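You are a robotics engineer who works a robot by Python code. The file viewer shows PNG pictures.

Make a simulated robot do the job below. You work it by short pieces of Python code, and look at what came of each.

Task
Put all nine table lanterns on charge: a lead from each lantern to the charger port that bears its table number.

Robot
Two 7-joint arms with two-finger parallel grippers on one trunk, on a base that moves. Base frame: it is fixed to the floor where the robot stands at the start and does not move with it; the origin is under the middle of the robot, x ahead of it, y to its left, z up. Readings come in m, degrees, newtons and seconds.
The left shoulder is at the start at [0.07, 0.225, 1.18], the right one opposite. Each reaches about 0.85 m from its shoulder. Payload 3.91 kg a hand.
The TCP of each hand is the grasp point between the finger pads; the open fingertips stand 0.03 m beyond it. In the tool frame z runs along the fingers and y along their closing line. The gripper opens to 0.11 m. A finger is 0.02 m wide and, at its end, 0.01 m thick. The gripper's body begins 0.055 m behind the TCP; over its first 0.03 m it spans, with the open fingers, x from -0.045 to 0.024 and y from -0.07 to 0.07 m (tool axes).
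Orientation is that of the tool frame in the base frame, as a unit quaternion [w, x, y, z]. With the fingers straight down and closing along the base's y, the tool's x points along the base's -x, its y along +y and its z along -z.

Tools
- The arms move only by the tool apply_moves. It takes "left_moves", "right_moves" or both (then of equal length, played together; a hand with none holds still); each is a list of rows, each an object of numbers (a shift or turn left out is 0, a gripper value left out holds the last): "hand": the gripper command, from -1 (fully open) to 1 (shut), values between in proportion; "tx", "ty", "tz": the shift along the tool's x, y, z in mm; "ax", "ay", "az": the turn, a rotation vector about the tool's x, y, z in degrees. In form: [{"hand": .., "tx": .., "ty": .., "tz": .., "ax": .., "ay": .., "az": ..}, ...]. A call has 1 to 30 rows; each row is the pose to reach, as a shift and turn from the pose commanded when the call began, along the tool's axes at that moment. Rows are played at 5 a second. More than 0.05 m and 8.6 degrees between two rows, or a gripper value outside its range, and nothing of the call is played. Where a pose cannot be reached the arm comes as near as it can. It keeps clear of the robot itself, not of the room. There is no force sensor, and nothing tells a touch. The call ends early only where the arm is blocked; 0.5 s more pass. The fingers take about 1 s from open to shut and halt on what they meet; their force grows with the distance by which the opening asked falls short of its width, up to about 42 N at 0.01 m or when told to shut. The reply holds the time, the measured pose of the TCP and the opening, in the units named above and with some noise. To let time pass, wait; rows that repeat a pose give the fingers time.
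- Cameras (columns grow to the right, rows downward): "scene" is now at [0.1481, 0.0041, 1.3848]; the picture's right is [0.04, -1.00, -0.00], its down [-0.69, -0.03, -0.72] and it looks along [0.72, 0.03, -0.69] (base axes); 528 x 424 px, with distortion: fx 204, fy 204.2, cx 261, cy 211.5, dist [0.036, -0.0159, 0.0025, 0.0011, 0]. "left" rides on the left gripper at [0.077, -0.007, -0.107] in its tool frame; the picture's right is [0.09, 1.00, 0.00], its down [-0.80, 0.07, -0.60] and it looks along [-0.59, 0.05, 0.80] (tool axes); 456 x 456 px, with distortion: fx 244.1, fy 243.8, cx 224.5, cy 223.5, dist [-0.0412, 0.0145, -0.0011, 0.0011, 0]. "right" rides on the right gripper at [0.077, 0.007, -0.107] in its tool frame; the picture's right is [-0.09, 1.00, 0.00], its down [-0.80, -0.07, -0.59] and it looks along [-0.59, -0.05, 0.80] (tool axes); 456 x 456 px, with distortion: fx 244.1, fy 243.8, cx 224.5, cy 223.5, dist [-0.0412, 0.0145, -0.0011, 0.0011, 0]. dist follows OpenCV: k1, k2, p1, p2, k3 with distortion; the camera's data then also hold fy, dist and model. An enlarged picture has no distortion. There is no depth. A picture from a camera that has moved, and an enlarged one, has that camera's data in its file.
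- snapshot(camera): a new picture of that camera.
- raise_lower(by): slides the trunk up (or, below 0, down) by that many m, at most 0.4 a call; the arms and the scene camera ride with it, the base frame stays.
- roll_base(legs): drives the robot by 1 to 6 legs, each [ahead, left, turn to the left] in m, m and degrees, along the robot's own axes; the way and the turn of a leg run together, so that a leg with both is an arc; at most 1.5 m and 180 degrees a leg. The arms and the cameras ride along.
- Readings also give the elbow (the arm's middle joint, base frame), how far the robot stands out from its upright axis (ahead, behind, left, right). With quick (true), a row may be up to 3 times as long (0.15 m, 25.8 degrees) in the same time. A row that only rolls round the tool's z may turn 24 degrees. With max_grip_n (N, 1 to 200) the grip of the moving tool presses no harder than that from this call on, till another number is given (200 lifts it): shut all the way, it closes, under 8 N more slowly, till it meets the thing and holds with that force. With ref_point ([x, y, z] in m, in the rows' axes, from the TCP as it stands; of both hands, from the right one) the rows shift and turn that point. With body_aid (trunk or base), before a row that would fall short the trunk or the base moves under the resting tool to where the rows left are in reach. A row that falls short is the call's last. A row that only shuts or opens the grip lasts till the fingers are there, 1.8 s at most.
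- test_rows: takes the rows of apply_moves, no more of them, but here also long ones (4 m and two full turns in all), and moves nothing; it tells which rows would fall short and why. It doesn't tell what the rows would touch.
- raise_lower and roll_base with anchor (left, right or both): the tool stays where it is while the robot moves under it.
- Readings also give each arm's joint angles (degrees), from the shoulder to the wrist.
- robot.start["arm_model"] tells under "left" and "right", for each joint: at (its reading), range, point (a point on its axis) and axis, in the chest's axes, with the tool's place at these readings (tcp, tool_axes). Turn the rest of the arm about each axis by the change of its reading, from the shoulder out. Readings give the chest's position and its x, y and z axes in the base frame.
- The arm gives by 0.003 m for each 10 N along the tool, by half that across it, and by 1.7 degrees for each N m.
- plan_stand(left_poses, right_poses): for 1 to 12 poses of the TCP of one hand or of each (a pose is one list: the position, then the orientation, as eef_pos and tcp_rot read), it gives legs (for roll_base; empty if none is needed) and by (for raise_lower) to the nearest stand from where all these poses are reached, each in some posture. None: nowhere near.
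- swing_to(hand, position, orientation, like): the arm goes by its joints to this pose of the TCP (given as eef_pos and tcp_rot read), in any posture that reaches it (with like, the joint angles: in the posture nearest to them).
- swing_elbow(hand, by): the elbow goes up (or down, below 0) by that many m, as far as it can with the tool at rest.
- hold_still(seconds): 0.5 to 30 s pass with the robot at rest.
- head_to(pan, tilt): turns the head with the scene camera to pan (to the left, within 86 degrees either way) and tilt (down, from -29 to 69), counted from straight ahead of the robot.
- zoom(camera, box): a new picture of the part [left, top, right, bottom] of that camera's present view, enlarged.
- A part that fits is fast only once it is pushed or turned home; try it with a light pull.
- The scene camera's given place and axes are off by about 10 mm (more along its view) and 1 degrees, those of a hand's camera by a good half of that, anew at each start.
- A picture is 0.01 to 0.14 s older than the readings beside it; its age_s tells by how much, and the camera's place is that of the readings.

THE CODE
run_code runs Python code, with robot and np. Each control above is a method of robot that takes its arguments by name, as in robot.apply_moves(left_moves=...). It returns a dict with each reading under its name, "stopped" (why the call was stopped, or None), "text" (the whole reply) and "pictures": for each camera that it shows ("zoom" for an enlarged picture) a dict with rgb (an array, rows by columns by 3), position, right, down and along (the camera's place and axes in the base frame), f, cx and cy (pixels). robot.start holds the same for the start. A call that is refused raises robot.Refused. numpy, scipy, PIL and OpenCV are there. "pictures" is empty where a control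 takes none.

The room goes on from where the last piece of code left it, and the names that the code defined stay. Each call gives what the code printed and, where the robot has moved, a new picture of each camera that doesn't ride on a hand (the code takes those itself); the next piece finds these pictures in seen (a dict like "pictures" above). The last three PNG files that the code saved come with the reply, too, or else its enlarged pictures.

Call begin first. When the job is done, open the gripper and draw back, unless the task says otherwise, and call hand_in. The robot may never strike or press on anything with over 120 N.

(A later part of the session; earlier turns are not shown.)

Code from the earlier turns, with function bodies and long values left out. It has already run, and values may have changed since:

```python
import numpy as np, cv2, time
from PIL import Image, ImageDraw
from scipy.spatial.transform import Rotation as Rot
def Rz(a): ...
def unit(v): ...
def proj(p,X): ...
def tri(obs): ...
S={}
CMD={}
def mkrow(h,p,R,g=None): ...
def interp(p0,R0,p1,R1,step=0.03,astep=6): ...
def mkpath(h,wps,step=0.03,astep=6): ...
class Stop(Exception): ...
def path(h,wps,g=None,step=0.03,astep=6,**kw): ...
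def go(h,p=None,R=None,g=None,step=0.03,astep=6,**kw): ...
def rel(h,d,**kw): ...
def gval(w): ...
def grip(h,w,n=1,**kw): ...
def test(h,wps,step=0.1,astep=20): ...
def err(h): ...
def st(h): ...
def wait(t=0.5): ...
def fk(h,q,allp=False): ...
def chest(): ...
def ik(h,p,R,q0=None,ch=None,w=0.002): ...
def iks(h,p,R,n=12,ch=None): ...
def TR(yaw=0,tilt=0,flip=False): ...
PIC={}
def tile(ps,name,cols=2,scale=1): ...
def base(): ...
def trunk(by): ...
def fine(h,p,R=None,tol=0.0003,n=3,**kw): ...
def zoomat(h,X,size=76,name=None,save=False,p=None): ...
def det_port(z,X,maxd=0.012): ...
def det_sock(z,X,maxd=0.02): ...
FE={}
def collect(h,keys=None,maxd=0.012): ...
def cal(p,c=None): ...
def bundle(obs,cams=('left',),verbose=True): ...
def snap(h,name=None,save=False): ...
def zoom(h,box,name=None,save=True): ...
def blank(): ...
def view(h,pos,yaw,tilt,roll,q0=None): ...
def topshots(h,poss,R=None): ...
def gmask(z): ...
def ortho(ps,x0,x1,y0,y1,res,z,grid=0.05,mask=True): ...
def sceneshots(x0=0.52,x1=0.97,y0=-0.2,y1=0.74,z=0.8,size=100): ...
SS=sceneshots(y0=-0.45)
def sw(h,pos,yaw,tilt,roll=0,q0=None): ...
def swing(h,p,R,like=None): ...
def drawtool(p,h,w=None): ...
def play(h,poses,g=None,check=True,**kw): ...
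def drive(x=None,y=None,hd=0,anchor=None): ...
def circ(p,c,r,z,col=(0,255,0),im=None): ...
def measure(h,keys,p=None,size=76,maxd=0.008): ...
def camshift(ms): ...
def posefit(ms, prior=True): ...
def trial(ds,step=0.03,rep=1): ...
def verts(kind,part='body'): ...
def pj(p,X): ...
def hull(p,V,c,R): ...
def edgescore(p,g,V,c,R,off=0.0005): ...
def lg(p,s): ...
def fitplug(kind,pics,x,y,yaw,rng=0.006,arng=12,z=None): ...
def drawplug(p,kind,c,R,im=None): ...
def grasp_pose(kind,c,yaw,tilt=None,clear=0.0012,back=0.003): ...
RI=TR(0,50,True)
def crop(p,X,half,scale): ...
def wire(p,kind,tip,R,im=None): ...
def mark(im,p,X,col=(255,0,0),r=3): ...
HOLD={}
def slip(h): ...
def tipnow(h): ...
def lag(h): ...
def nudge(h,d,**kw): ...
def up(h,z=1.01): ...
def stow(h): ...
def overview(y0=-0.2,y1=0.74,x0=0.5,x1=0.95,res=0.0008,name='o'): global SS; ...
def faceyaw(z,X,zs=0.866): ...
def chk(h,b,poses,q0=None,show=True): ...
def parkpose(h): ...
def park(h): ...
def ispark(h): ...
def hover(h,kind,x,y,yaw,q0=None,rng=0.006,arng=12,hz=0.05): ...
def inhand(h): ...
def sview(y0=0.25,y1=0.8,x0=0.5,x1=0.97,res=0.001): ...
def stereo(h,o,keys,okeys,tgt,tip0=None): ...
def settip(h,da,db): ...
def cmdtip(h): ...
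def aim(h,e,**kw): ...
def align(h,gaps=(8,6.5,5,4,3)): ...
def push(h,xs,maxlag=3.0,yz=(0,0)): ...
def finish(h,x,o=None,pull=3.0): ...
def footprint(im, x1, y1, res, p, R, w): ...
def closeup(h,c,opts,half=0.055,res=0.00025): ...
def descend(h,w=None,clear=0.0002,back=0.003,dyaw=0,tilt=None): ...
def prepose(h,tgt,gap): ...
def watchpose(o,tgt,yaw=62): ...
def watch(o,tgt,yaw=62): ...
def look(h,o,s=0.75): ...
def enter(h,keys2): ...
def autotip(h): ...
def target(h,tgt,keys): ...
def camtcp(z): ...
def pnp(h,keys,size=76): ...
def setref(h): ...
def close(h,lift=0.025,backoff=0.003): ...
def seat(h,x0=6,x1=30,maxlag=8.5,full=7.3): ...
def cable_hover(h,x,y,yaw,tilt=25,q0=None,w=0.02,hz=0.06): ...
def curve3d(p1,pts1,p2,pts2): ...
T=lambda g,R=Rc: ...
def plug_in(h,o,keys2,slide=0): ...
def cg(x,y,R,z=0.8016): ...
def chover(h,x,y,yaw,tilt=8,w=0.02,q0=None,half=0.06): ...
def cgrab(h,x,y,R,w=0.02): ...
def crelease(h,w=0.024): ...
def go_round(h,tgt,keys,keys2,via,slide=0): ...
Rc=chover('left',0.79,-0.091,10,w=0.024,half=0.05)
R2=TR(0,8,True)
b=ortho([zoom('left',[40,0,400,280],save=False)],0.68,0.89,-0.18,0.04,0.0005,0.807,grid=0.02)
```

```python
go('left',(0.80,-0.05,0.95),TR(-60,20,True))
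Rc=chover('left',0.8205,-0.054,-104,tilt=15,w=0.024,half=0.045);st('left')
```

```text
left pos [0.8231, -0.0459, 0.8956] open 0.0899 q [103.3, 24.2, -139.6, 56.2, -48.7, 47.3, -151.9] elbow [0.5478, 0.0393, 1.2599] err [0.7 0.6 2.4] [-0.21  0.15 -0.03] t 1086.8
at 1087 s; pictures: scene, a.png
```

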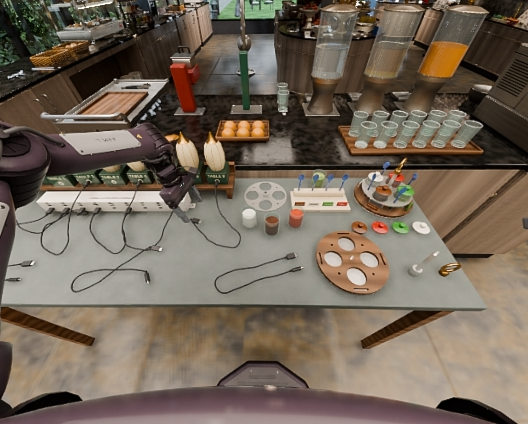

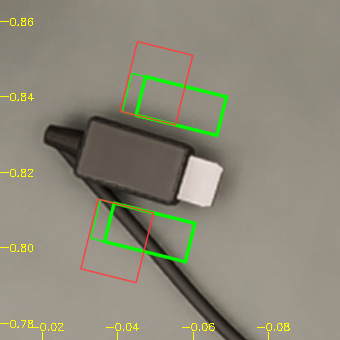

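```python
Rc=TR(-103,15,True)
go('left',cg(0.815,-0.078,Rc,0.83),Rc,g=gval(0.024));go('left',cg(0.815,-0.078,Rc,0.8022),step=0.008);go('left',cg(0.8205,-0.054,Rc,0.8022),step=0.005)
print(grip('left',0,max_grip_n=20));a=zoom('left',[150,110,280,240],save=False)
R2=TR(5,15,True);R1=TR(-50,15,True)
path('left',[(cg(0.8205,-0.056,Rc,0.806),Rc),(cg(0.845,-0.075,R1,0.806),R1),(cg(0.878,-0.068,R2,0.806),R2),(cg(0.878,-0.068,R2,0.8024),R2)],step=0.006,astep=5)
grip('left',0.028,max_grip_n=200);rel('left',(-0.004,0,0.03),step=0.01);go('left',(0.82,-0.07,0.92),TR(0,45,True),g=gval(0.08))
b=ortho([zoom('left',[40,0,400,280],save=False)],0.76,0.94,-0.17,0.03,0.00045,0.807,grid=0.02)
tile([a,b],'a',2)
```

```text
0.0163
at 1101 s; pictures: scene, a.png
```

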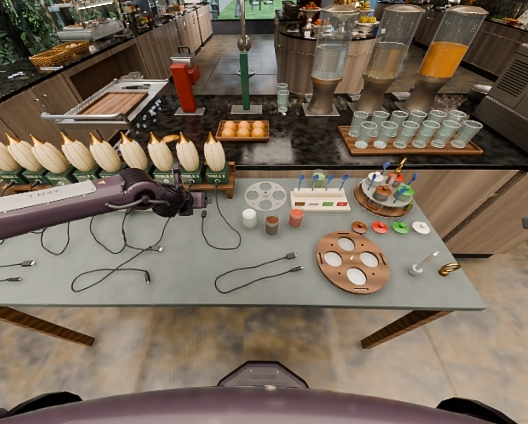

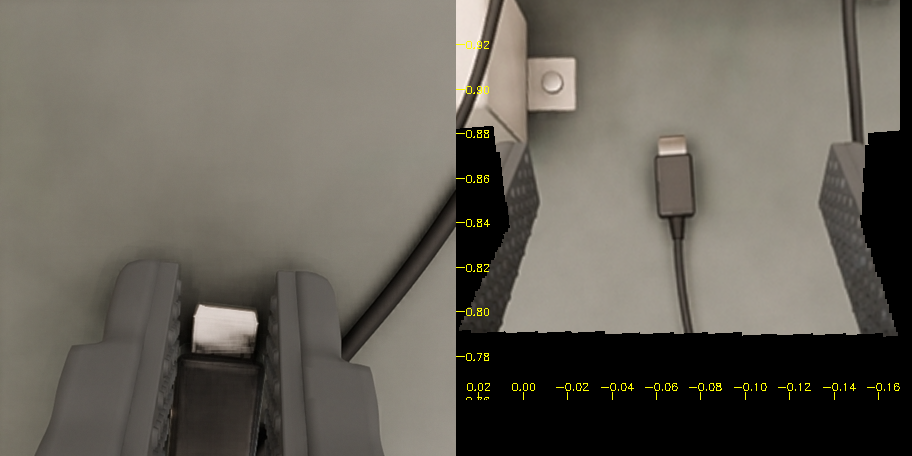

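```python
c,yw=hover('left','f',0.856,-0.068,3,hz=0.07,arng=6)
descend('left',0.028);close('left',0.03,0.003);autotip('left');im=HOLD['left']['ims'][-1]
HOLD['left']['tip']=HOLD['left']['tip']+RI.T@np.array([0.0005,0,-0.0002])
print(drive(0.2,-0.15,anchor='left'))
p,R=prepose('left','p8',0.012)
path('left',[((0.79,-0.065,0.925),R),((0.77,0.02,0.925),R),((0.775,0.11,0.915),R),((0.79,0.11,0.86),R),(p,R)],step=0.012,astep=4);st('left')
target('left','p8',['p7','p8','p9'])
tile([im,snap('left')],'a',2)
```

```text
fit [ 0.8566 -0.0683  0.8062] 3.7 0.34 q [86.4, 51.2, -110.2, 98.6, -27.3, -40.2, -57.2]
down [0.8368, -0.0705, 0.8302] [-0.  -0.8  1.3]
held 0.0154 0.0154 zg 0.8289
tip in hand [ 43.3   0.3 -23.3]
[ 0.1984 -0.1466 -0.3   ]
left pos [0.8175, 0.0996, 0.8476] open 0.0154 q [76.0, 53.7, -108.3, 96.2, -13.9, -38.5, -70.3] elbow [0.4513, 0.313, 1.1579] err [-0.3  0.6  1.8] [0.06 0.1  0.41] t 1118.8
at 1119 s; pictures: scene, a.png
```

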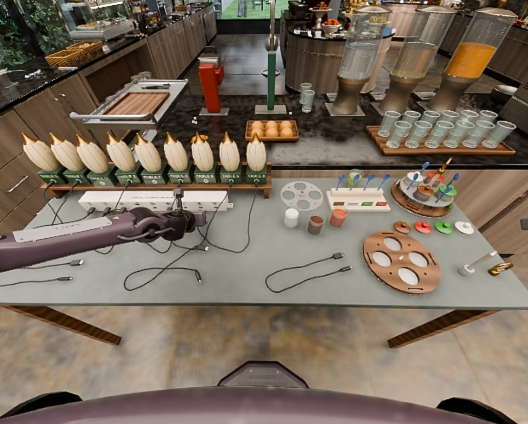

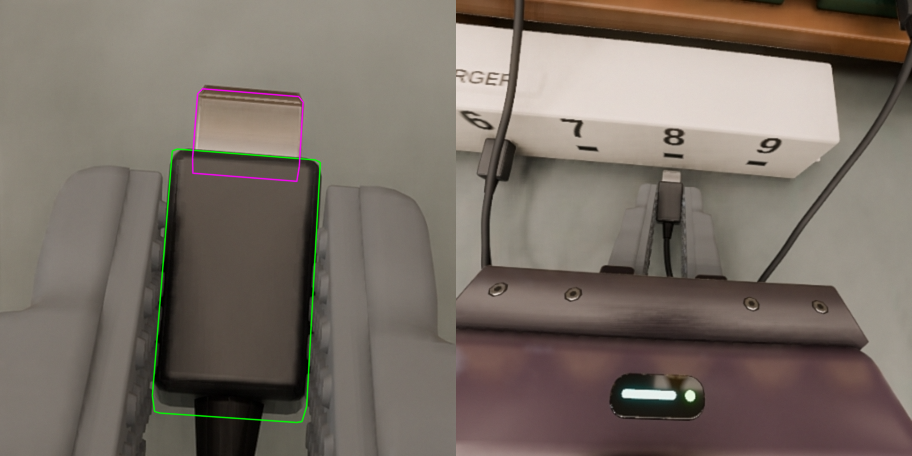

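```python
if plug_in('left',None,['p7','p9']):
    stow('left');print(drive(0.18,0.1));overview(y0=-0.45,y1=0.75,x1=0.92,x0=0.5,res=0.0009)
```

```text
align [[-8.1, -0.1, 0.1], [-7.4, 0.4, 0.6], [-4.9, 0.9, -0.5], [-4.0, -0.1, -0.0], [-3.0, 0.3, 0.3]] lag0 [ 0.9 -0.7 -0.7] ['p7', 'p8', 'p9']
 push -1.5:(-1.7 -0.4 -0.2) 0.0:(-0.5 -0.6 0.5) 1.5:(0.8 -0.3 -0.1) 3.0:(1.9 0.1 -0.2) 4.5:(2.6 -0.0 -0.2)
 seat 6.0:(2.9 -0.1 -0.1) 7.5:(4.0 -0.1 -0.1) 9.0:(4.4 -0.1 -0.2) 10.5:(5.0 -0.1 -0.1) 12.0:(7.9 0.1 -0.2) 13.5:(9.2 0.1 -0.3) 15.0:(9.2 0.0 -0.3) 16.5:(9.3 0.0 -0.3)
 push 11.3:(9.2 0.0 -0.2) 8.3:(9.3 0.1 -0.3) 6.3:(9.3 0.1 -0.2)
 push 9.3:(9.3 0.1 -0.3) 12.8:(9.3 0.1 -0.3) 10.0:(9.3 0.0 -0.3)
[0.179  0.1043 0.4   ]
at 1140 s; pictures: scene, a.png, o.png
```

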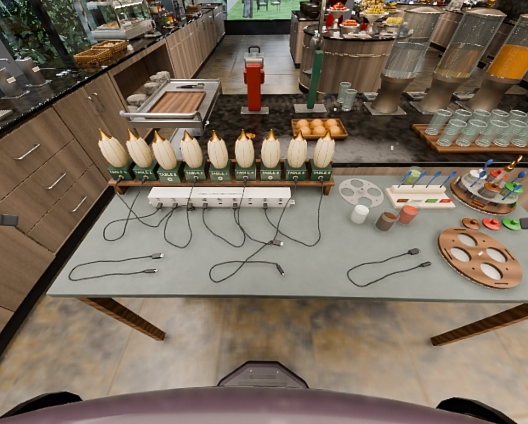

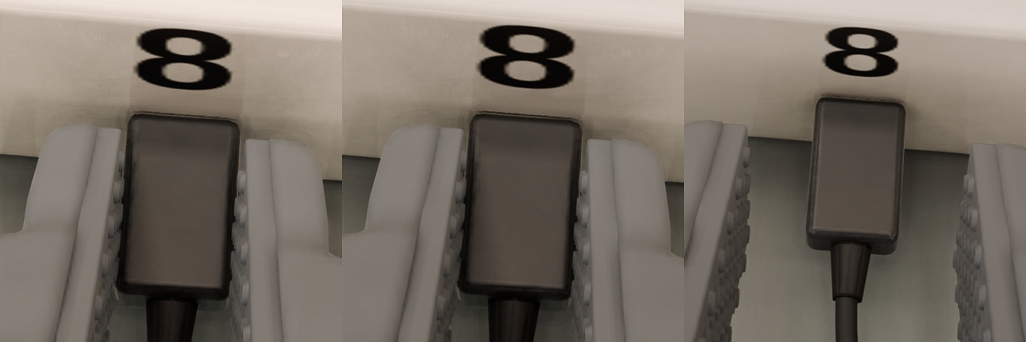

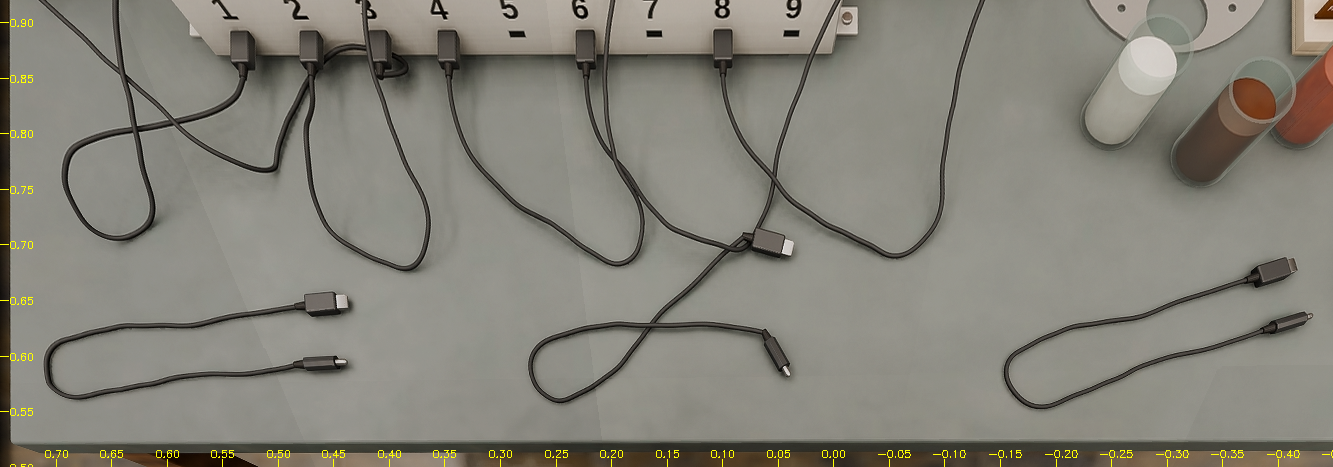

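```python
print(drive(0.2,-0.05))
c,yw=hover('left','f',0.70,0.058,-97,[80,45,-95,85,-30,30,-140],hz=0.07,arng=12)
closeup('left',c,[('f',yw,50,0.003,0.024)])
tile([HOLD['left']['ims'][0],np.array(Image.open('a.png'))],'a',2,0.75)
```

```text
[ 0.194  -0.0473 -0.1   ]
fit [0.7008 0.0597 0.8062] -103.1 0.36 q [85.6, 51.0, -107.0, 88.4, -39.5, 39.7, -139.3]
at 1146 s; pictures: scene, a.png
```

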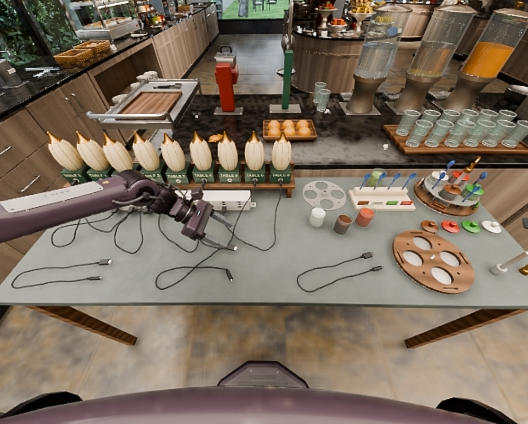

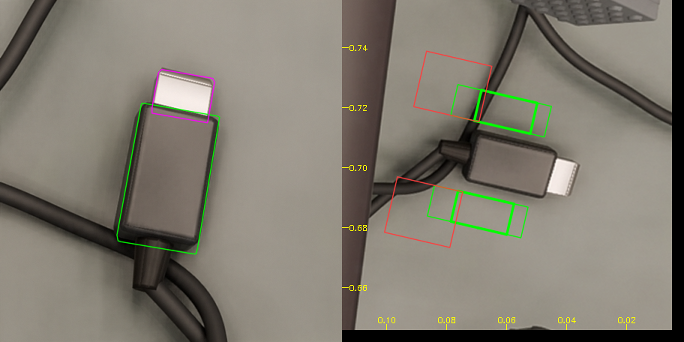

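```python
descend('left',0.025,back=0.002);close('left',0.03,0);autotip('left')
p,R=prepose('left','p7',0.012)
path('left',[((0.715,0.085,0.875),TR(-60,50,True)),((0.76,0.12,0.875),TR(-10,50,True)),((0.795,0.135,0.855),R),(p+[0,-0.015,0],R),(p,R)],step=0.01,astep=4);st('left')
a=snap('left')
o='right';R_=TR(55,78,True)
sw('right',(0.66,-0.12,1.01),55,78,q0=[52,50,-76,110,0,10,-118]);go('right',(0.745,-0.02,0.945),R_,g=gval(0.09))
stereo('left','right',['p7','p9','p5'],['p7','p9','p5'],'p7',HOLD['left']['tip'])
tile([a],'b',1,0.75)
```

```text
down [0.7048, 0.0772, 0.8284] [-0.7  0.3 -0.5]
held 0.0169 0.0169 zg 0.8289
tip in hand [ 41.   -0.4 -23.3]
left pos [0.8206, 0.1602, 0.8454] open 0.0159 q [62.0, 50.8, -90.6, 95.0, -15.9, -43.0, -78.8] elbow [0.4459, 0.3948, 1.1177] err [ 0.1  0.5 -0.2] [ 0.25  0.2  -0.26] t 1159.7
['p7', 'p9', 'p5'] [0.02 0.01 0.01] [-0.9 -1.4  0.3] [ 0.01  0.   -0.01]
['p7', 'p5'] [0.01 0.01] [-0.5  1.1  0.7] [ 0.02 -0.   -0.  ]
tip [-13.0515   0.6969  -0.676 ]
at 1164 s; pictures: scene, a.png, b.png
```

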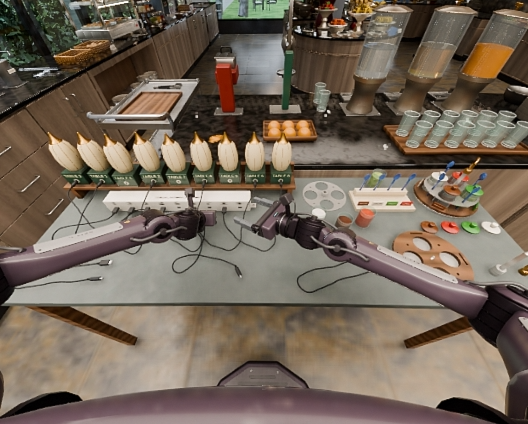

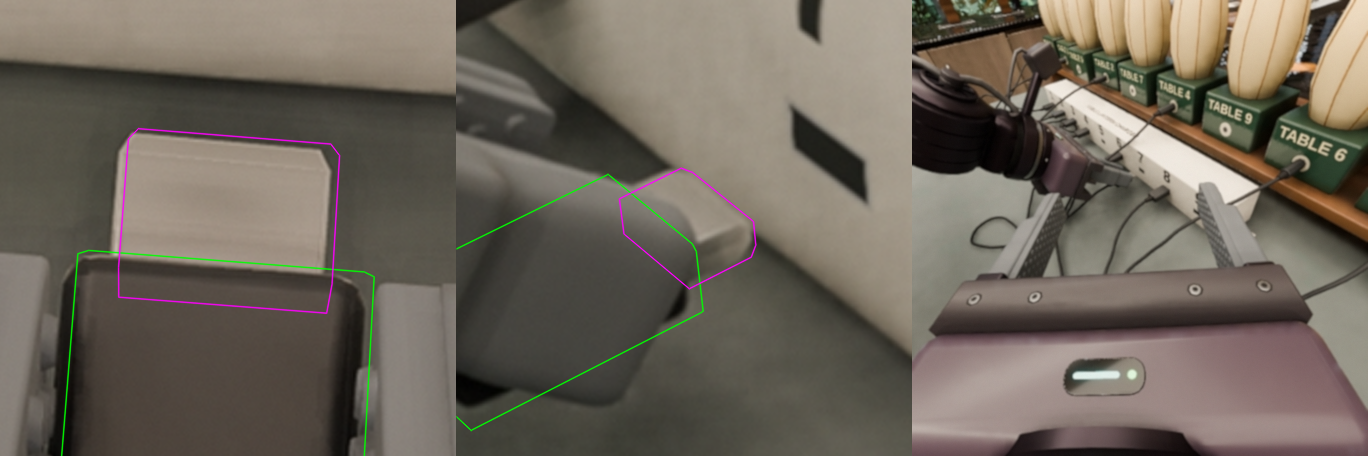

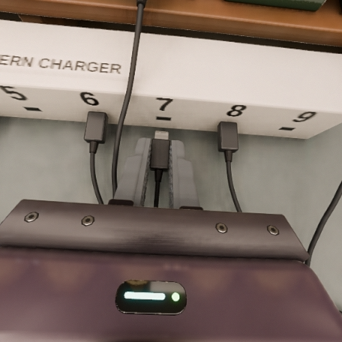

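```python
settip('left',(-9,5),(-3,1))
R=TR(0,54,True);go('left',FE['p7']-R@HOLD['left']['tip']-[0.012,0,0],R,astep=2)
if plug_in('left','right',['p9','p5']):
    stow('left');stow('right');print(drive(0.15,0.25));overview(y0=-0.25,y1=0.75,x1=0.92,x0=0.5,res=0.0009)
```

```text
res [0.05, 0.05] tip in hand [ 40.8699   0.0853 -23.7199] rel [-13.1822   1.1835  -1.0497] zg 0.8289440727217859
 align [[-7.9, 0.4, 0.4], [-6.1, -0.7, 0.2], [-5.1, -0.2, 0.3], [-4.0, 0.2, 0.3], [-2.6, -0.7, 0.3]] lag0 [ 0.9 -0.   0.8] ['p7', 'p9', 'p5']
 push -1.5:(-1.8 0.3 0.2) 0.0:(0.1 0.0 -0.2) 1.5:(0.9 0.2 -0.2) 3.0:(2.0 0.3 -0.2) 4.5:(2.5 0.4 -0.2)
 seat 6.0:(3.4 0.2 -0.2) 7.5:(4.2 0.3 -0.2) 9.0:(4.4 0.3 -0.2) 10.5:(5.3 0.1 -0.2) 12.0:(8.2 0.2 -0.2) 13.5:(9.1 0.1 -0.3) 15.0:(9.2 0.1 -0.3) 16.5:(9.2 0.2 -0.3)
 push 11.2:(9.3 0.2 -0.2) 8.2:(9.2 0.1 -0.2) 6.2:(9.2 0.1 -0.2)
 push 9.2:(9.2 0.1 -0.2) 12.7:(9.2 0.2 -0.2) 9.9:(9.2 0.3 -0.2)
[0.1447 0.2526 0.2   ]
at 1192 s; pictures: scene, a.png, o.png
```

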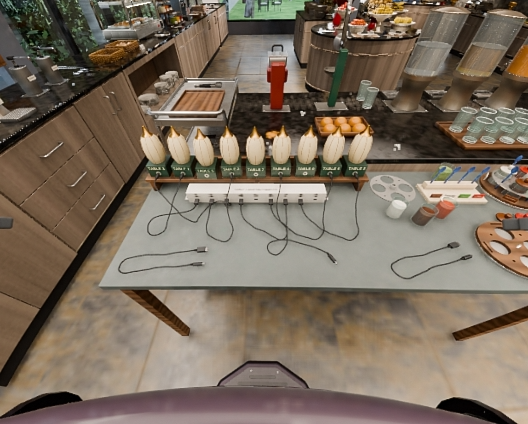

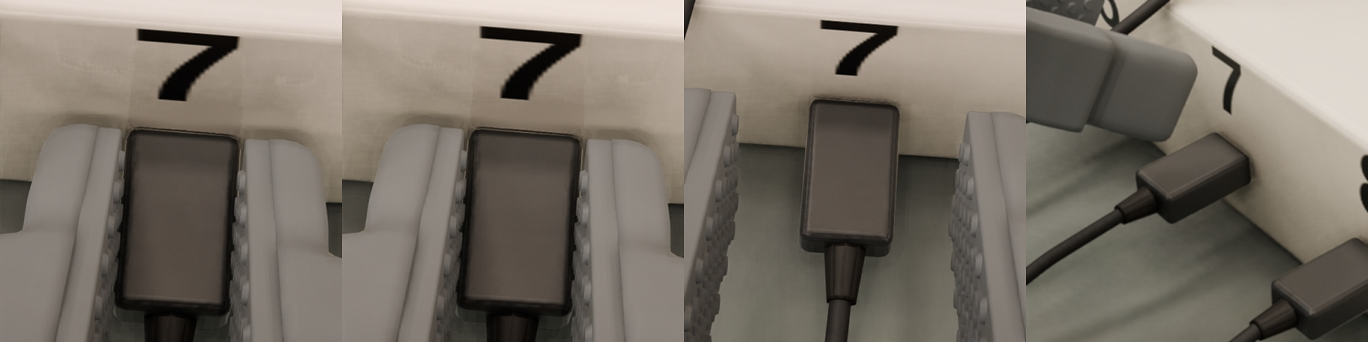

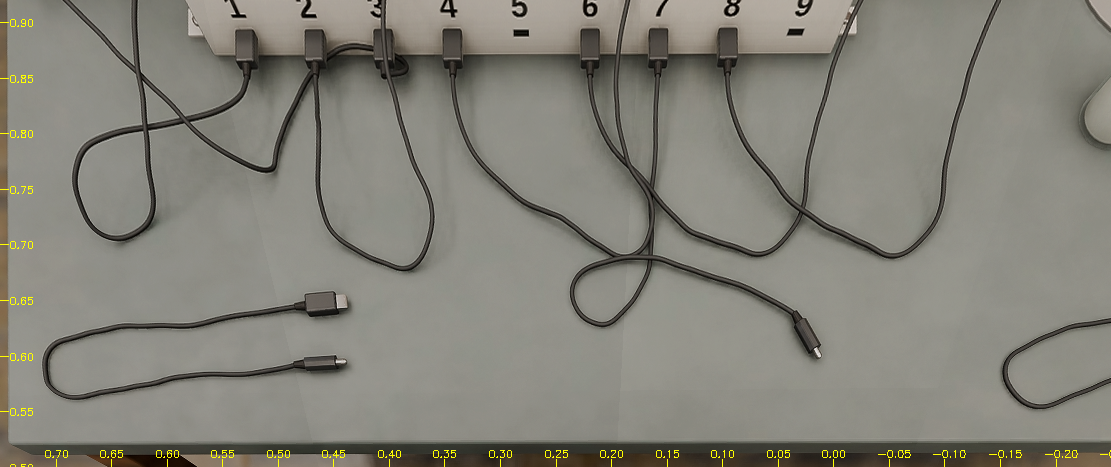

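```python
print(drive(0.18,0.3))
c,yw=hover('left','f',0.646,0.46,-88,[80,60,-95,95,-30,30,-140],hz=0.07,arng=12)
descend('left',0.028);close('left',0.03,0);autotip('left');im=HOLD['left']['ims'][-1]
HOLD['left']['tip']=HOLD['left']['tip']+RI.T@np.array([0.0005,0,-0.0002])
path('left',[((0.66,0.46,0.90),TR(-70,50,True)),((0.70,0.39,0.92),TR(-35,50,True))],step=0.012,astep=4)
print(drive(0.2,0.08,anchor='left'))
p,R=prepose('left','p5',0.012)
path('left',[((0.77,0.29,0.90),R),((0.79,0.28,0.86),R),(p,R)],step=0.012,astep=4);st('left')
target('left','p5',['p5'])
tile([im,snap('left')],'a',2,0.75)
```

```text
[ 0.1863  0.2969 -0.1   ]
fit [0.6472 0.46   0.8062] -84.6 0.39 q [61.9, 67.5, -78.8, 100.8, -48.7, 28.8, -143.0]
down [0.6464, 0.4803, 0.8283] [ 0.6  0.6 -0.6]
held 0.0156 0.0156 zg 0.8289
tip in hand [ 41.4   0.2 -23.3]
[ 0.1966  0.0811 -0.2   ]
left pos [0.8191, 0.278, 0.8428] open 0.0156 q [49.6, 49.4, -75.4, 96.4, -15.2, -46.8, -88.5] elbow [0.4316, 0.5208, 1.0774] err [-0.2 -1.1 -3. ] [ 0.15 -0.05 -0.06] t 1216.9
at 1217 s; pictures: scene, a.png
```

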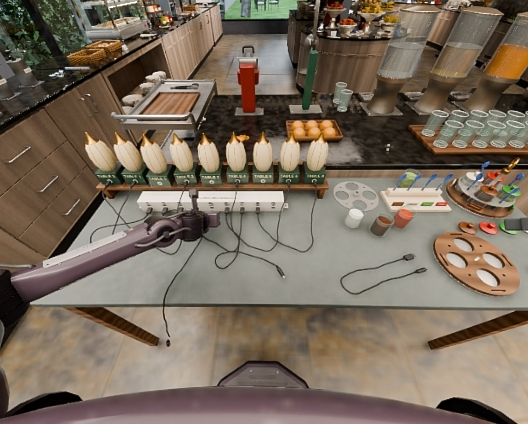

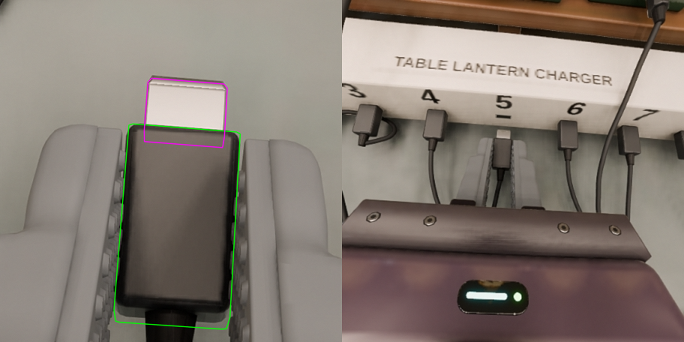

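```python
def align(h,gaps=(11,9.5,8,6.5,5,4)):
    H=HOLD[h];tipnow(h);lags=[lag(h)];es=[]
    for g in gaps:
        H['lag0']=np.mean(lags,0);aim(h,[-g,0,0],step=0.006);t,e=tipnow(h);lags.append(lag(h));es.append(e.round(1).tolist())
    H['lag0']=np.mean(lags,0);print(' align',es,'lag0',H['lag0'].round(1),H['Q']['keys'])
if plug_in('left',None,[]):
    stow('left');print(drive(0.05,0.3));overview(y0=0.0,y1=0.75,x1=0.92,x0=0.35,res=0.001)
```

```text
align [[-10.5, 0.6, -1.2], [-9.2, 0.2, 0.2], [-7.5, 0.2, -0.4], [-7.0, -0.0, 1.4], [-4.6, 0.3, -0.2], [-4.1, 0.2, 0.6]] lag0 [1.3 0.5 1.7] ['p5']
 push -1.5:(0.3 -0.1 1.2) 0.0:(2.2 0.1 0.6) 1.5:(2.5 0.2 0.7) 3.0:(3.1 -1.1 0.9) 4.5:(4.3 -0.5 -0.1)
 seat 6.0:(4.9 -0.7 0.0) 7.5:(4.6 -0.5 0.4) 9.0:(4.8 0.4 0.3) 10.5:(8.7 0.2 1.1) 12.0:(9.4 -0.1 0.2) 13.5:(9.6 0.2 0.3) 15.0:(9.6 -0.0 0.1) 16.5:(9.8 0.1 0.8)
 push 11.8:(10.5 -0.3 0.8) 8.8:(10.4 -0.3 0.8) 6.8:(9.6 -0.2 0.6)
 push 9.8:(9.2 0.2 0.4) 13.3:(9.5 -0.2 -0.2) 10.5:(10.3 -0.6 0.3)
[ 0.0533  0.2968 -0.    ]
at 1245 s; pictures: scene, a.png, o.png
```

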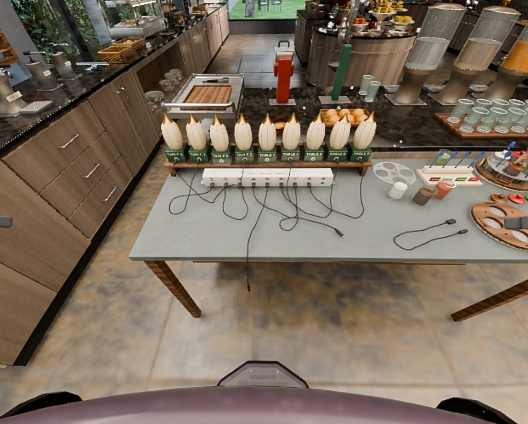

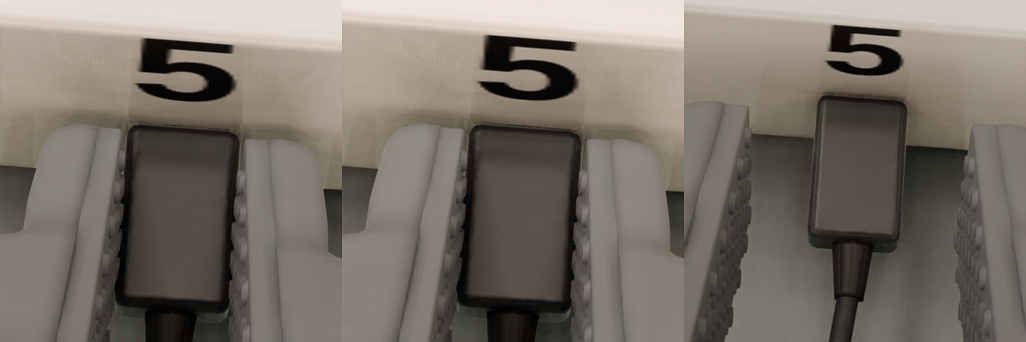

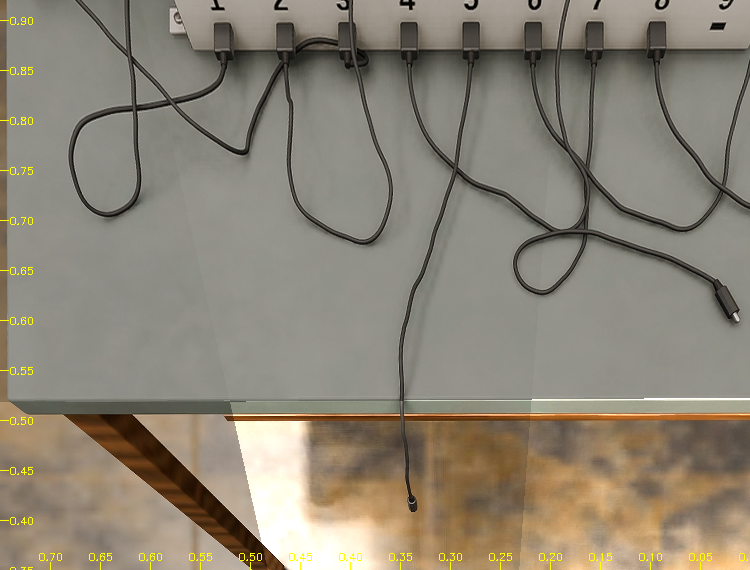

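```python
print(drive(-0.06,0.10))
RN=TR(0,40,False)
chk('left',tuple(base()),[((0.40,0.35,1.0),RN),((0.42,0.35,0.8),RN),((0.485,0.35,0.60),RN)],[90,60,-100,110,-50,-25,130])
s1=snap('scene');zs=zoomat('scene',(0.505,0.35,0.58),60,'S1');tile([zs],'a',1)
```

```text
[-0.0587  0.1032  0.1   ]
   left (np.float64(-0.0587), np.float64(0.1032), np.float64(0.1)) [0.4  0.35 1.  ] [ 93.  75. -91. 136. -69. -33. 145.] mg8 elbow [0.11 0.61 1.21]
   left (np.float64(-0.0587), np.float64(0.1032), np.float64(0.1)) [0.42 0.35 0.8 ] [ 11.  62. -45. 115. -18. -49.  84.] mg29 elbow [0.05 0.59 1.06]
   left (np.float64(-0.0587), np.float64(0.1032), np.float64(0.1)) [0.48 0.35 0.6 ] [ 15.  30. -49.  64.   1. -26.  54.] mg29 elbow [0.09 0.47 0.95]
at 1248 s; pictures: scene, a.png
```

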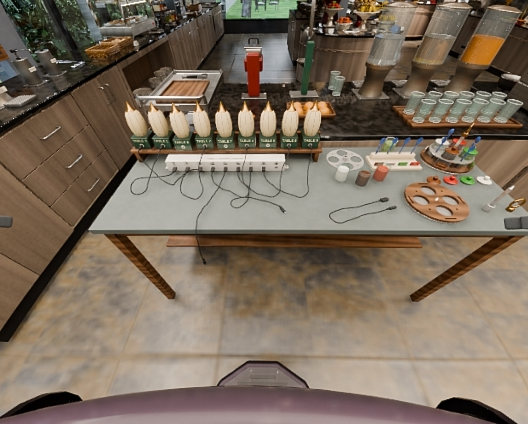

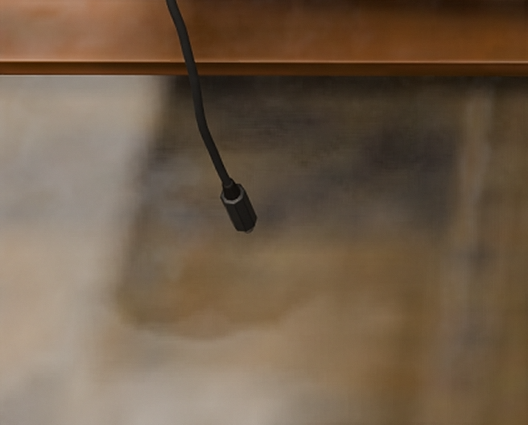

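```python
p0=SS[0];X,r=tri([(p0,proj(p0,(0.417,0.338,0.805))),(PIC['S1'],(239,212))]);print(X,r)
hi=np.array([0.40,0.36,1.0]);q,e,mg=ik('left',hi,TR(0,40,True),[80,75,-85,130,-60,-25,-45]);swing('left',hi,TR(0,40,True),q)
path('left',[((min(0.41,X[0]-0.07),0.36,0.80),None)]);st('left');print(S["left joints allow a turn about the tool's z of"])
```

```text
[0.4913 0.3526 0.6097] [1.23, 1.23]
left pos [0.4105, 0.3596, 0.8003] open 0.0296 q [45.5, 70.8, -85.6, 117.3, -13.7, -46.0, -81.5] elbow [0.0943, 0.6055, 1.1263] err [ 0.5 -0.4  0.3] [0.11 0.01 0.04] t 1252.3
[100.0, -350.0]
at 1252 s; pictures: scene
```

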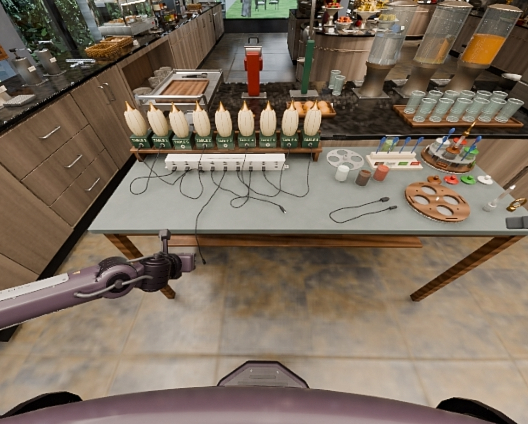

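```python
R0=CMD['left'][1];P0=CMD['left'][0]
play('left',[(P0,R0@Rz(-a)) for a in np.arange(15,181,15)],g=gval(0.07))
CT=RI.T@np.array([0.0205,0,-0.0212])
pg=X-RN@CT;print(pg)
go('left',pg+[-0.05,0.05,0.0],RN);wait(1);a=zoomat('left',X,76,'A1')
go('left',pg+[-0.045,-0.04,0.0],RN);wait(1);b=zoomat('left',X,76,'A2');st('left')
c=zoomat('scene',X,40,'S1')
tile([a,b],'a',2)
```

```text
[0.4701 0.3526 0.6302]
left pos [0.4243, 0.3129, 0.6305] open 0.0696 q [19.5, 42.7, -71.0, 84.0, 9.0, -37.7, 70.6] elbow [0.0928, 0.517, 0.9855] err [-0.8  0.3  0.3] [0.18 0.23 0.19] t 1260.1
at 1260 s; pictures: scene, a.png
```

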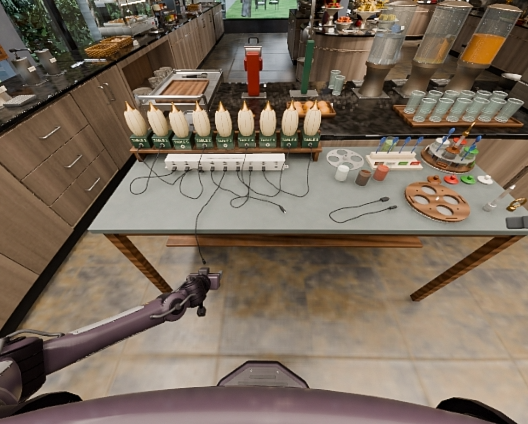

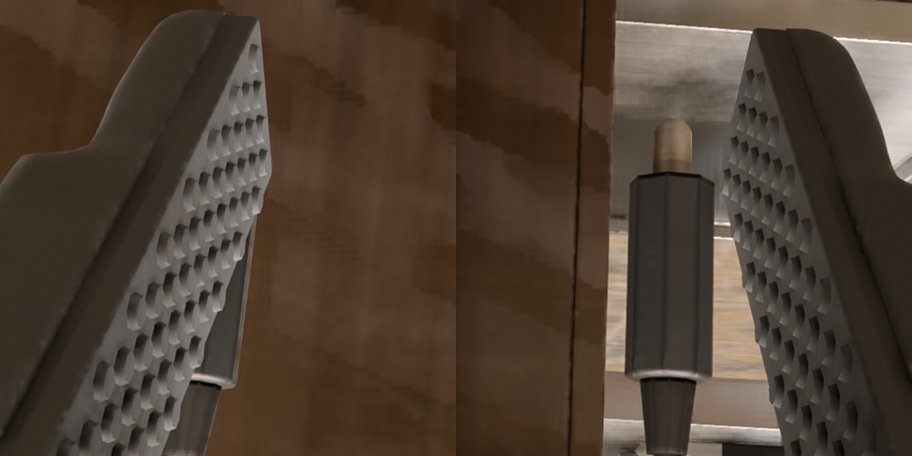

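```python
go('left',pg+[-0.04,0.04,-0.012],RN,g=-1);wait(1);a=zoomat('left',X,90,'A1')
go('left',pg+[-0.04,-0.04,-0.012],RN);wait(1);b=zoomat('left',X,90,'A2')
tile([a,b],'a',2)
```

```text
at 1264 s; pictures: scene, a.png
```

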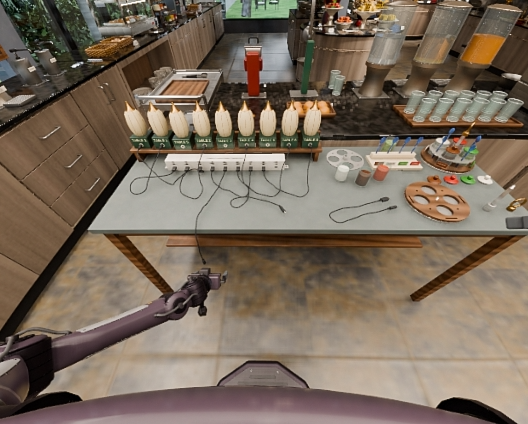

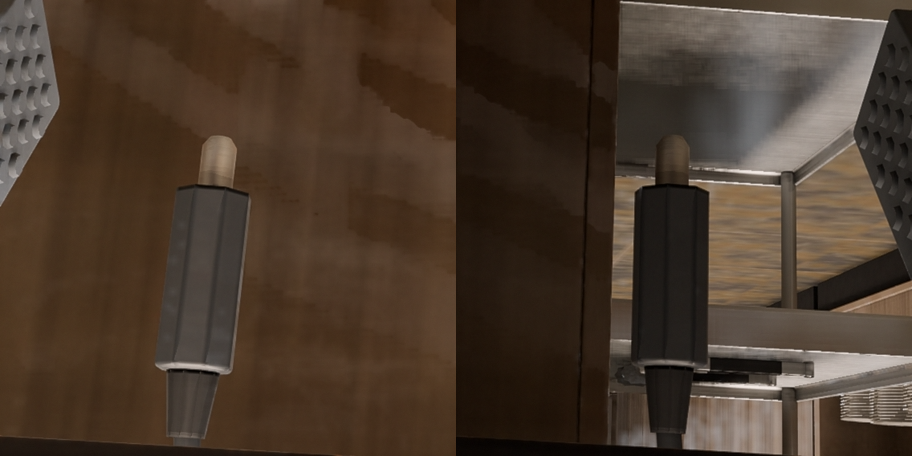

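```python
T1,r1=tri([(PIC['A1'],(220,135)),(PIC['A2'],(217,135))]);T2,r2=tri([(PIC['A1'],(186,436)),(PIC['A2'],(212,431))])
n=unit(T1-T2);print(T1,r1,T2,r2,n,np.linalg.norm(T1-T2))
ax=np.cross([0,0,-1],n);Rg=Rot.from_rotvec(ax).as_matrix()@RN
C=T1-n*0.023;pg=C-Rg@CT
go('left',pg+[-0.03,0,0],Rg,g=gval(0.03));go('left',pg,step=0.006);wait(0.5)
HOLD['left']=dict(kind='r',ims=[inhand('left')['rgb']],zg=0.8289)
print(grip('left',0));autotip('left')
tile(HOLD['left']['ims'],'a',2,0.75)
```

```text
[0.488  0.3501 0.5953] [0.11, 0.11] [0.4885 0.3502 0.6424] [0.24, 0.24] [-0.0101 -0.0018 -0.9999] 0.04705956725632519
0.0105
tip in hand [ 42.1   0.  -21.7]
at 1268 s; pictures: scene, a.png
```

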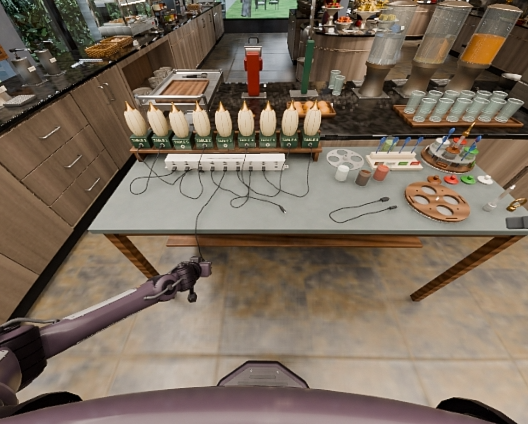

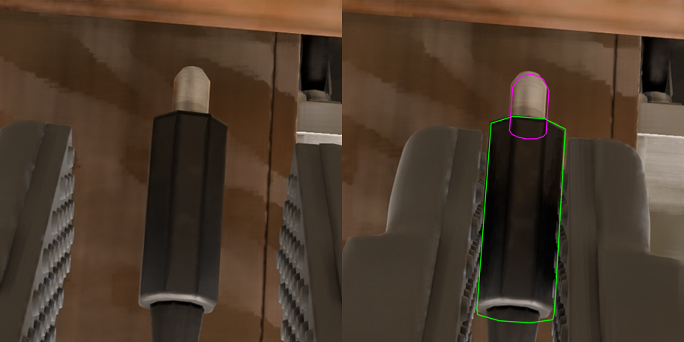

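```python
path('left',[((0.455,0.355,0.66),None),((0.43,0.36,0.72),None),((0.415,0.37,0.80),None),((0.44,0.38,0.88),None),((0.48,0.39,0.93),RN)],step=0.015);st('left')
a=zoomat('scene',(0.58,0.35,0.85),170)
R0=CMD['left'][1];P0=CMD['left'][0]
play('left',[(P0+np.array([0.04,0.03,0.02])*t/180,R0@Rz(t)) for t in np.arange(7.5,181,7.5)]);st('left')
b=zoomat('scene',(0.58,0.35,0.85),170)
tile([a,b,snap('left')],'a',3,0.75)
```

```text
left pos [0.4796, 0.3891, 0.93] open 0.0105 q [38.0, 67.1, -43.0, 115.0, -56.9, -38.9, 111.8] elbow [0.1014, 0.5978, 1.1162] err [-0.4 -0.9  0. ] [ 0.15  0.38 -0.07] t 1273.4
left pos [0.5196, 0.4208, 0.9502] open 0.0105 q [57.5, 69.1, -60.5, 106.8, -54.2, -30.5, -69.0] elbow [0.118, 0.6, 1.1488] err [-0.4  0.8  0.2] [-0.04  0.01  0.11] t 1278.8
at 1279 s; pictures: scene, a.png
```

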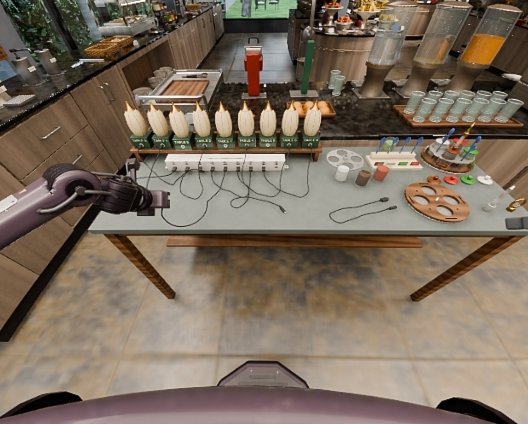

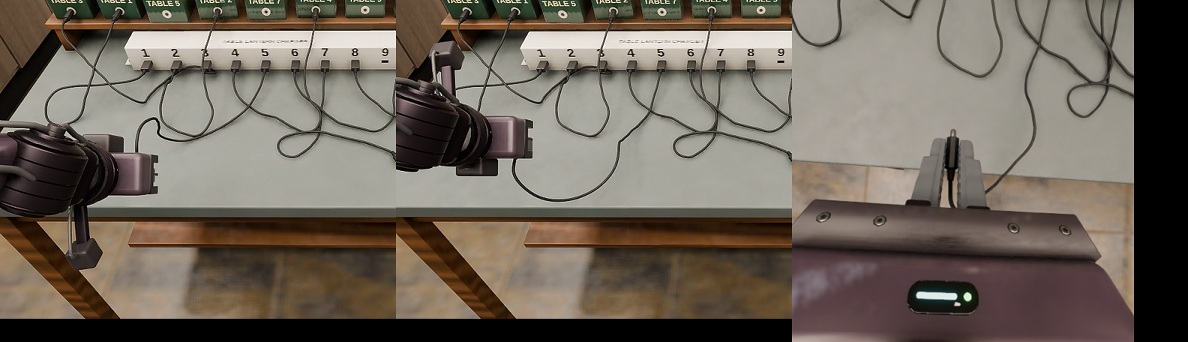

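```python
import inspect
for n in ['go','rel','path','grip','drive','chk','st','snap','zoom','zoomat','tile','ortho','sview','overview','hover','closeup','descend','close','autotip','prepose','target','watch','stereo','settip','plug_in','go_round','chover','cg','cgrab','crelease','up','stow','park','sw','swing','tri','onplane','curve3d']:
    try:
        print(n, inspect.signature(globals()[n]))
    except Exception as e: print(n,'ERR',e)
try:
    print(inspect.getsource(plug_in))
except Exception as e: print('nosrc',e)
print(HOLD)
print({k:np.round(v,4) for k,v in FE.items()})
print(S.keys())
st()
```

```text
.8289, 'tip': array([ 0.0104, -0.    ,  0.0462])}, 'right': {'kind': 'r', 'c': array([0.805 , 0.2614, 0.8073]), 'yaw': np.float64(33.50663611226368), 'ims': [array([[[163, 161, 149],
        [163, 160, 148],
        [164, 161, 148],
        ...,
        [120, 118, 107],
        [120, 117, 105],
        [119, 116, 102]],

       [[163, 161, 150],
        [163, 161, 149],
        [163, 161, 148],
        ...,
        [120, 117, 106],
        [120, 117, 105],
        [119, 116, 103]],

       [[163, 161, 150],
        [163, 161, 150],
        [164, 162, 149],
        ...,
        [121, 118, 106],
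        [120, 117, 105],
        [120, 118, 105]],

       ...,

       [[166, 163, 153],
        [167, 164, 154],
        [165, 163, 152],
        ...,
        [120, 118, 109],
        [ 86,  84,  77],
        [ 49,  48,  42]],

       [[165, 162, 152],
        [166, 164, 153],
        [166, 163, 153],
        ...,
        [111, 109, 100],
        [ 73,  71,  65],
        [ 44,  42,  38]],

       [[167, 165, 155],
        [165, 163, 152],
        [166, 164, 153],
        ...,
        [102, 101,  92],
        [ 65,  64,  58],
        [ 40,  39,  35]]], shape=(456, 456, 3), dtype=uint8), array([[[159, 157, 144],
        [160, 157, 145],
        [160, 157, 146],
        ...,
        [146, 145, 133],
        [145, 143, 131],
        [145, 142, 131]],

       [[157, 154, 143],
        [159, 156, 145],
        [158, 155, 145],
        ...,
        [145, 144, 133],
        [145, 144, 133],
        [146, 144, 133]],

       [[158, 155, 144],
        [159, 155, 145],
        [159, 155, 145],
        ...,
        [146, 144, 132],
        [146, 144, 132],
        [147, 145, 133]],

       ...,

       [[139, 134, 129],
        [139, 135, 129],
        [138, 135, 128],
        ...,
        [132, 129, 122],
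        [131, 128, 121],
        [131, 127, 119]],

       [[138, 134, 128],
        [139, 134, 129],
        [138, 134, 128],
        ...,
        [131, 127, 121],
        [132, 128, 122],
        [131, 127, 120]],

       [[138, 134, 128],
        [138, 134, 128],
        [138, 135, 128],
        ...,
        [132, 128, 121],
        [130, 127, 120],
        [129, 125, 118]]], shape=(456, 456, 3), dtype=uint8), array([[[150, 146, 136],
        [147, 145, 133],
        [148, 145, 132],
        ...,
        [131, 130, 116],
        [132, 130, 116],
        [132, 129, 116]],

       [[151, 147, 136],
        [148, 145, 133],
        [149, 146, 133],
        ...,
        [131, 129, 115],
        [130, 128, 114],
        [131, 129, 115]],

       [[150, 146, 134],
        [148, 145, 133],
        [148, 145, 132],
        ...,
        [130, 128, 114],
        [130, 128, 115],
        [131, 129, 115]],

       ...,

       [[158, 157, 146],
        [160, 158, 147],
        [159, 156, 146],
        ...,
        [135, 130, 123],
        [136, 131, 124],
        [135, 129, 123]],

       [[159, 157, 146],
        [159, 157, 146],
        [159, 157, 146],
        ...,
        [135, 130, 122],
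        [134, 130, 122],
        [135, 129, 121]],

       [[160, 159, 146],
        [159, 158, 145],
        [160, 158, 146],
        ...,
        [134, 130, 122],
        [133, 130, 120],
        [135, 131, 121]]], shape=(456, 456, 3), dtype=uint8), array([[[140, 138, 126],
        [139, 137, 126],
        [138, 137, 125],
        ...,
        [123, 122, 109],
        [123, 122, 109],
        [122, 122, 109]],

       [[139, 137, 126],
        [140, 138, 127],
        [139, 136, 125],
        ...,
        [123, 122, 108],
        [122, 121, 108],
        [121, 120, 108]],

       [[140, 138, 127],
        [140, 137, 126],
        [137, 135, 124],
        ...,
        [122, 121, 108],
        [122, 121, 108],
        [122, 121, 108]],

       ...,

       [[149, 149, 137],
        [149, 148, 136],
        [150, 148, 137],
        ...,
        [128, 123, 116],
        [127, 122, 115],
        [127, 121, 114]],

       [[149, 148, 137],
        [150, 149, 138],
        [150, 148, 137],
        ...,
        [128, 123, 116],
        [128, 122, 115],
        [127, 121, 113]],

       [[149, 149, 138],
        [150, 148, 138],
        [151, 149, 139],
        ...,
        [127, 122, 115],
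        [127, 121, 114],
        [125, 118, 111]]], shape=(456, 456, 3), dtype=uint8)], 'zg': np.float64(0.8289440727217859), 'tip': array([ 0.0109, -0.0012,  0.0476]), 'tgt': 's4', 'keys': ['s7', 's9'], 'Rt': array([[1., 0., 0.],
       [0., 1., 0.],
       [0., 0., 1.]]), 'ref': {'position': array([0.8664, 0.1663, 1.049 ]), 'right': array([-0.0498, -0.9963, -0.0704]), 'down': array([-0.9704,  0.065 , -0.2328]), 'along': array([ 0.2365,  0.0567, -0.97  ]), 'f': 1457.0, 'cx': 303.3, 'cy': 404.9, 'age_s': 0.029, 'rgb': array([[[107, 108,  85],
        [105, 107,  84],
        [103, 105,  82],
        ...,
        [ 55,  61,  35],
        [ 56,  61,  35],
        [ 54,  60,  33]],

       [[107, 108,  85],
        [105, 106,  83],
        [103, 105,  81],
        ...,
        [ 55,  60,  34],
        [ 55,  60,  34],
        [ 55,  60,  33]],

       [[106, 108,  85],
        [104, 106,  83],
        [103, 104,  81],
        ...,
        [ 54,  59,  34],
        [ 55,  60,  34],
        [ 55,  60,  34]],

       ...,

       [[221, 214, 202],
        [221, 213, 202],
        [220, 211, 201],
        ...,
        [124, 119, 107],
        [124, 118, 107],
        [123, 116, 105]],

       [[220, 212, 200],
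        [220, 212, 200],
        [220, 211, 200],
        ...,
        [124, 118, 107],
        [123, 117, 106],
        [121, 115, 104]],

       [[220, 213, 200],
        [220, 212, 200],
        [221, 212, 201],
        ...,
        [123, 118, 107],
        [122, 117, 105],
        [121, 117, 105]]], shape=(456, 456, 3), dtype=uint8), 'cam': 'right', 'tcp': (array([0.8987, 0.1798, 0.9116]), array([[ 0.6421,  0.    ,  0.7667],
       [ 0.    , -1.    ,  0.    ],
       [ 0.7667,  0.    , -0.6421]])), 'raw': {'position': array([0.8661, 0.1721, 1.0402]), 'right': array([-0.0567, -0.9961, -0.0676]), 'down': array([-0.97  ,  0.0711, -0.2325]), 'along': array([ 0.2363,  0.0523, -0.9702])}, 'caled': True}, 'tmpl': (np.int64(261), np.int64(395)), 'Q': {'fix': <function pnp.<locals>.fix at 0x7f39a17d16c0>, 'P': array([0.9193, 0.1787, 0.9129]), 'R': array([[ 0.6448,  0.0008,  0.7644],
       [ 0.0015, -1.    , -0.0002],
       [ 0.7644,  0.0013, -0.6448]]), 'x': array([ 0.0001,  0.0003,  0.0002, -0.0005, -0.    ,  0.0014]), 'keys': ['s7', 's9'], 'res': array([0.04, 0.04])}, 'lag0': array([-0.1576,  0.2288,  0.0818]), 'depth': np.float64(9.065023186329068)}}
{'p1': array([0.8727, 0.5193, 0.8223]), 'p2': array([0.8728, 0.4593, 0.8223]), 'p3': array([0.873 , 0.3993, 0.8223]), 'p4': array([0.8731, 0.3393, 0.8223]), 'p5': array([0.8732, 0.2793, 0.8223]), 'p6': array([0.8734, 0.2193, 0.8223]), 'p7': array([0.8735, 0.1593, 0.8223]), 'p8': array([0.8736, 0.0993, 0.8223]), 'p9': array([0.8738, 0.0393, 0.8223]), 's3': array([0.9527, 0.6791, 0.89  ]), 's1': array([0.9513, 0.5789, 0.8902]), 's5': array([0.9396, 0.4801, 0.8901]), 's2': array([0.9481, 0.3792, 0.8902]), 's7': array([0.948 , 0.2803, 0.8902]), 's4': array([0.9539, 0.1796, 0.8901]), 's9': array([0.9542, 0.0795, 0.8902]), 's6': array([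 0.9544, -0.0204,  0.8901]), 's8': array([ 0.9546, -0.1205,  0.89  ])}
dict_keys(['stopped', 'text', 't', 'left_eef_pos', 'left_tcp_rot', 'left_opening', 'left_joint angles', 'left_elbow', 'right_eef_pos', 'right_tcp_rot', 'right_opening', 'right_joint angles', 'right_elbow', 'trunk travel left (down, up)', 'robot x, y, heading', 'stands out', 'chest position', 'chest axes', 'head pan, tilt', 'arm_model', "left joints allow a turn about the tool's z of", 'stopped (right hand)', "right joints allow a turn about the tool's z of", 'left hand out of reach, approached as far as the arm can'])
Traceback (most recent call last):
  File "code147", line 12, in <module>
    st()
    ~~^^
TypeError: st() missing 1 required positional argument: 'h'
at 1279 s; pictures: none, as the robot has not moved
```

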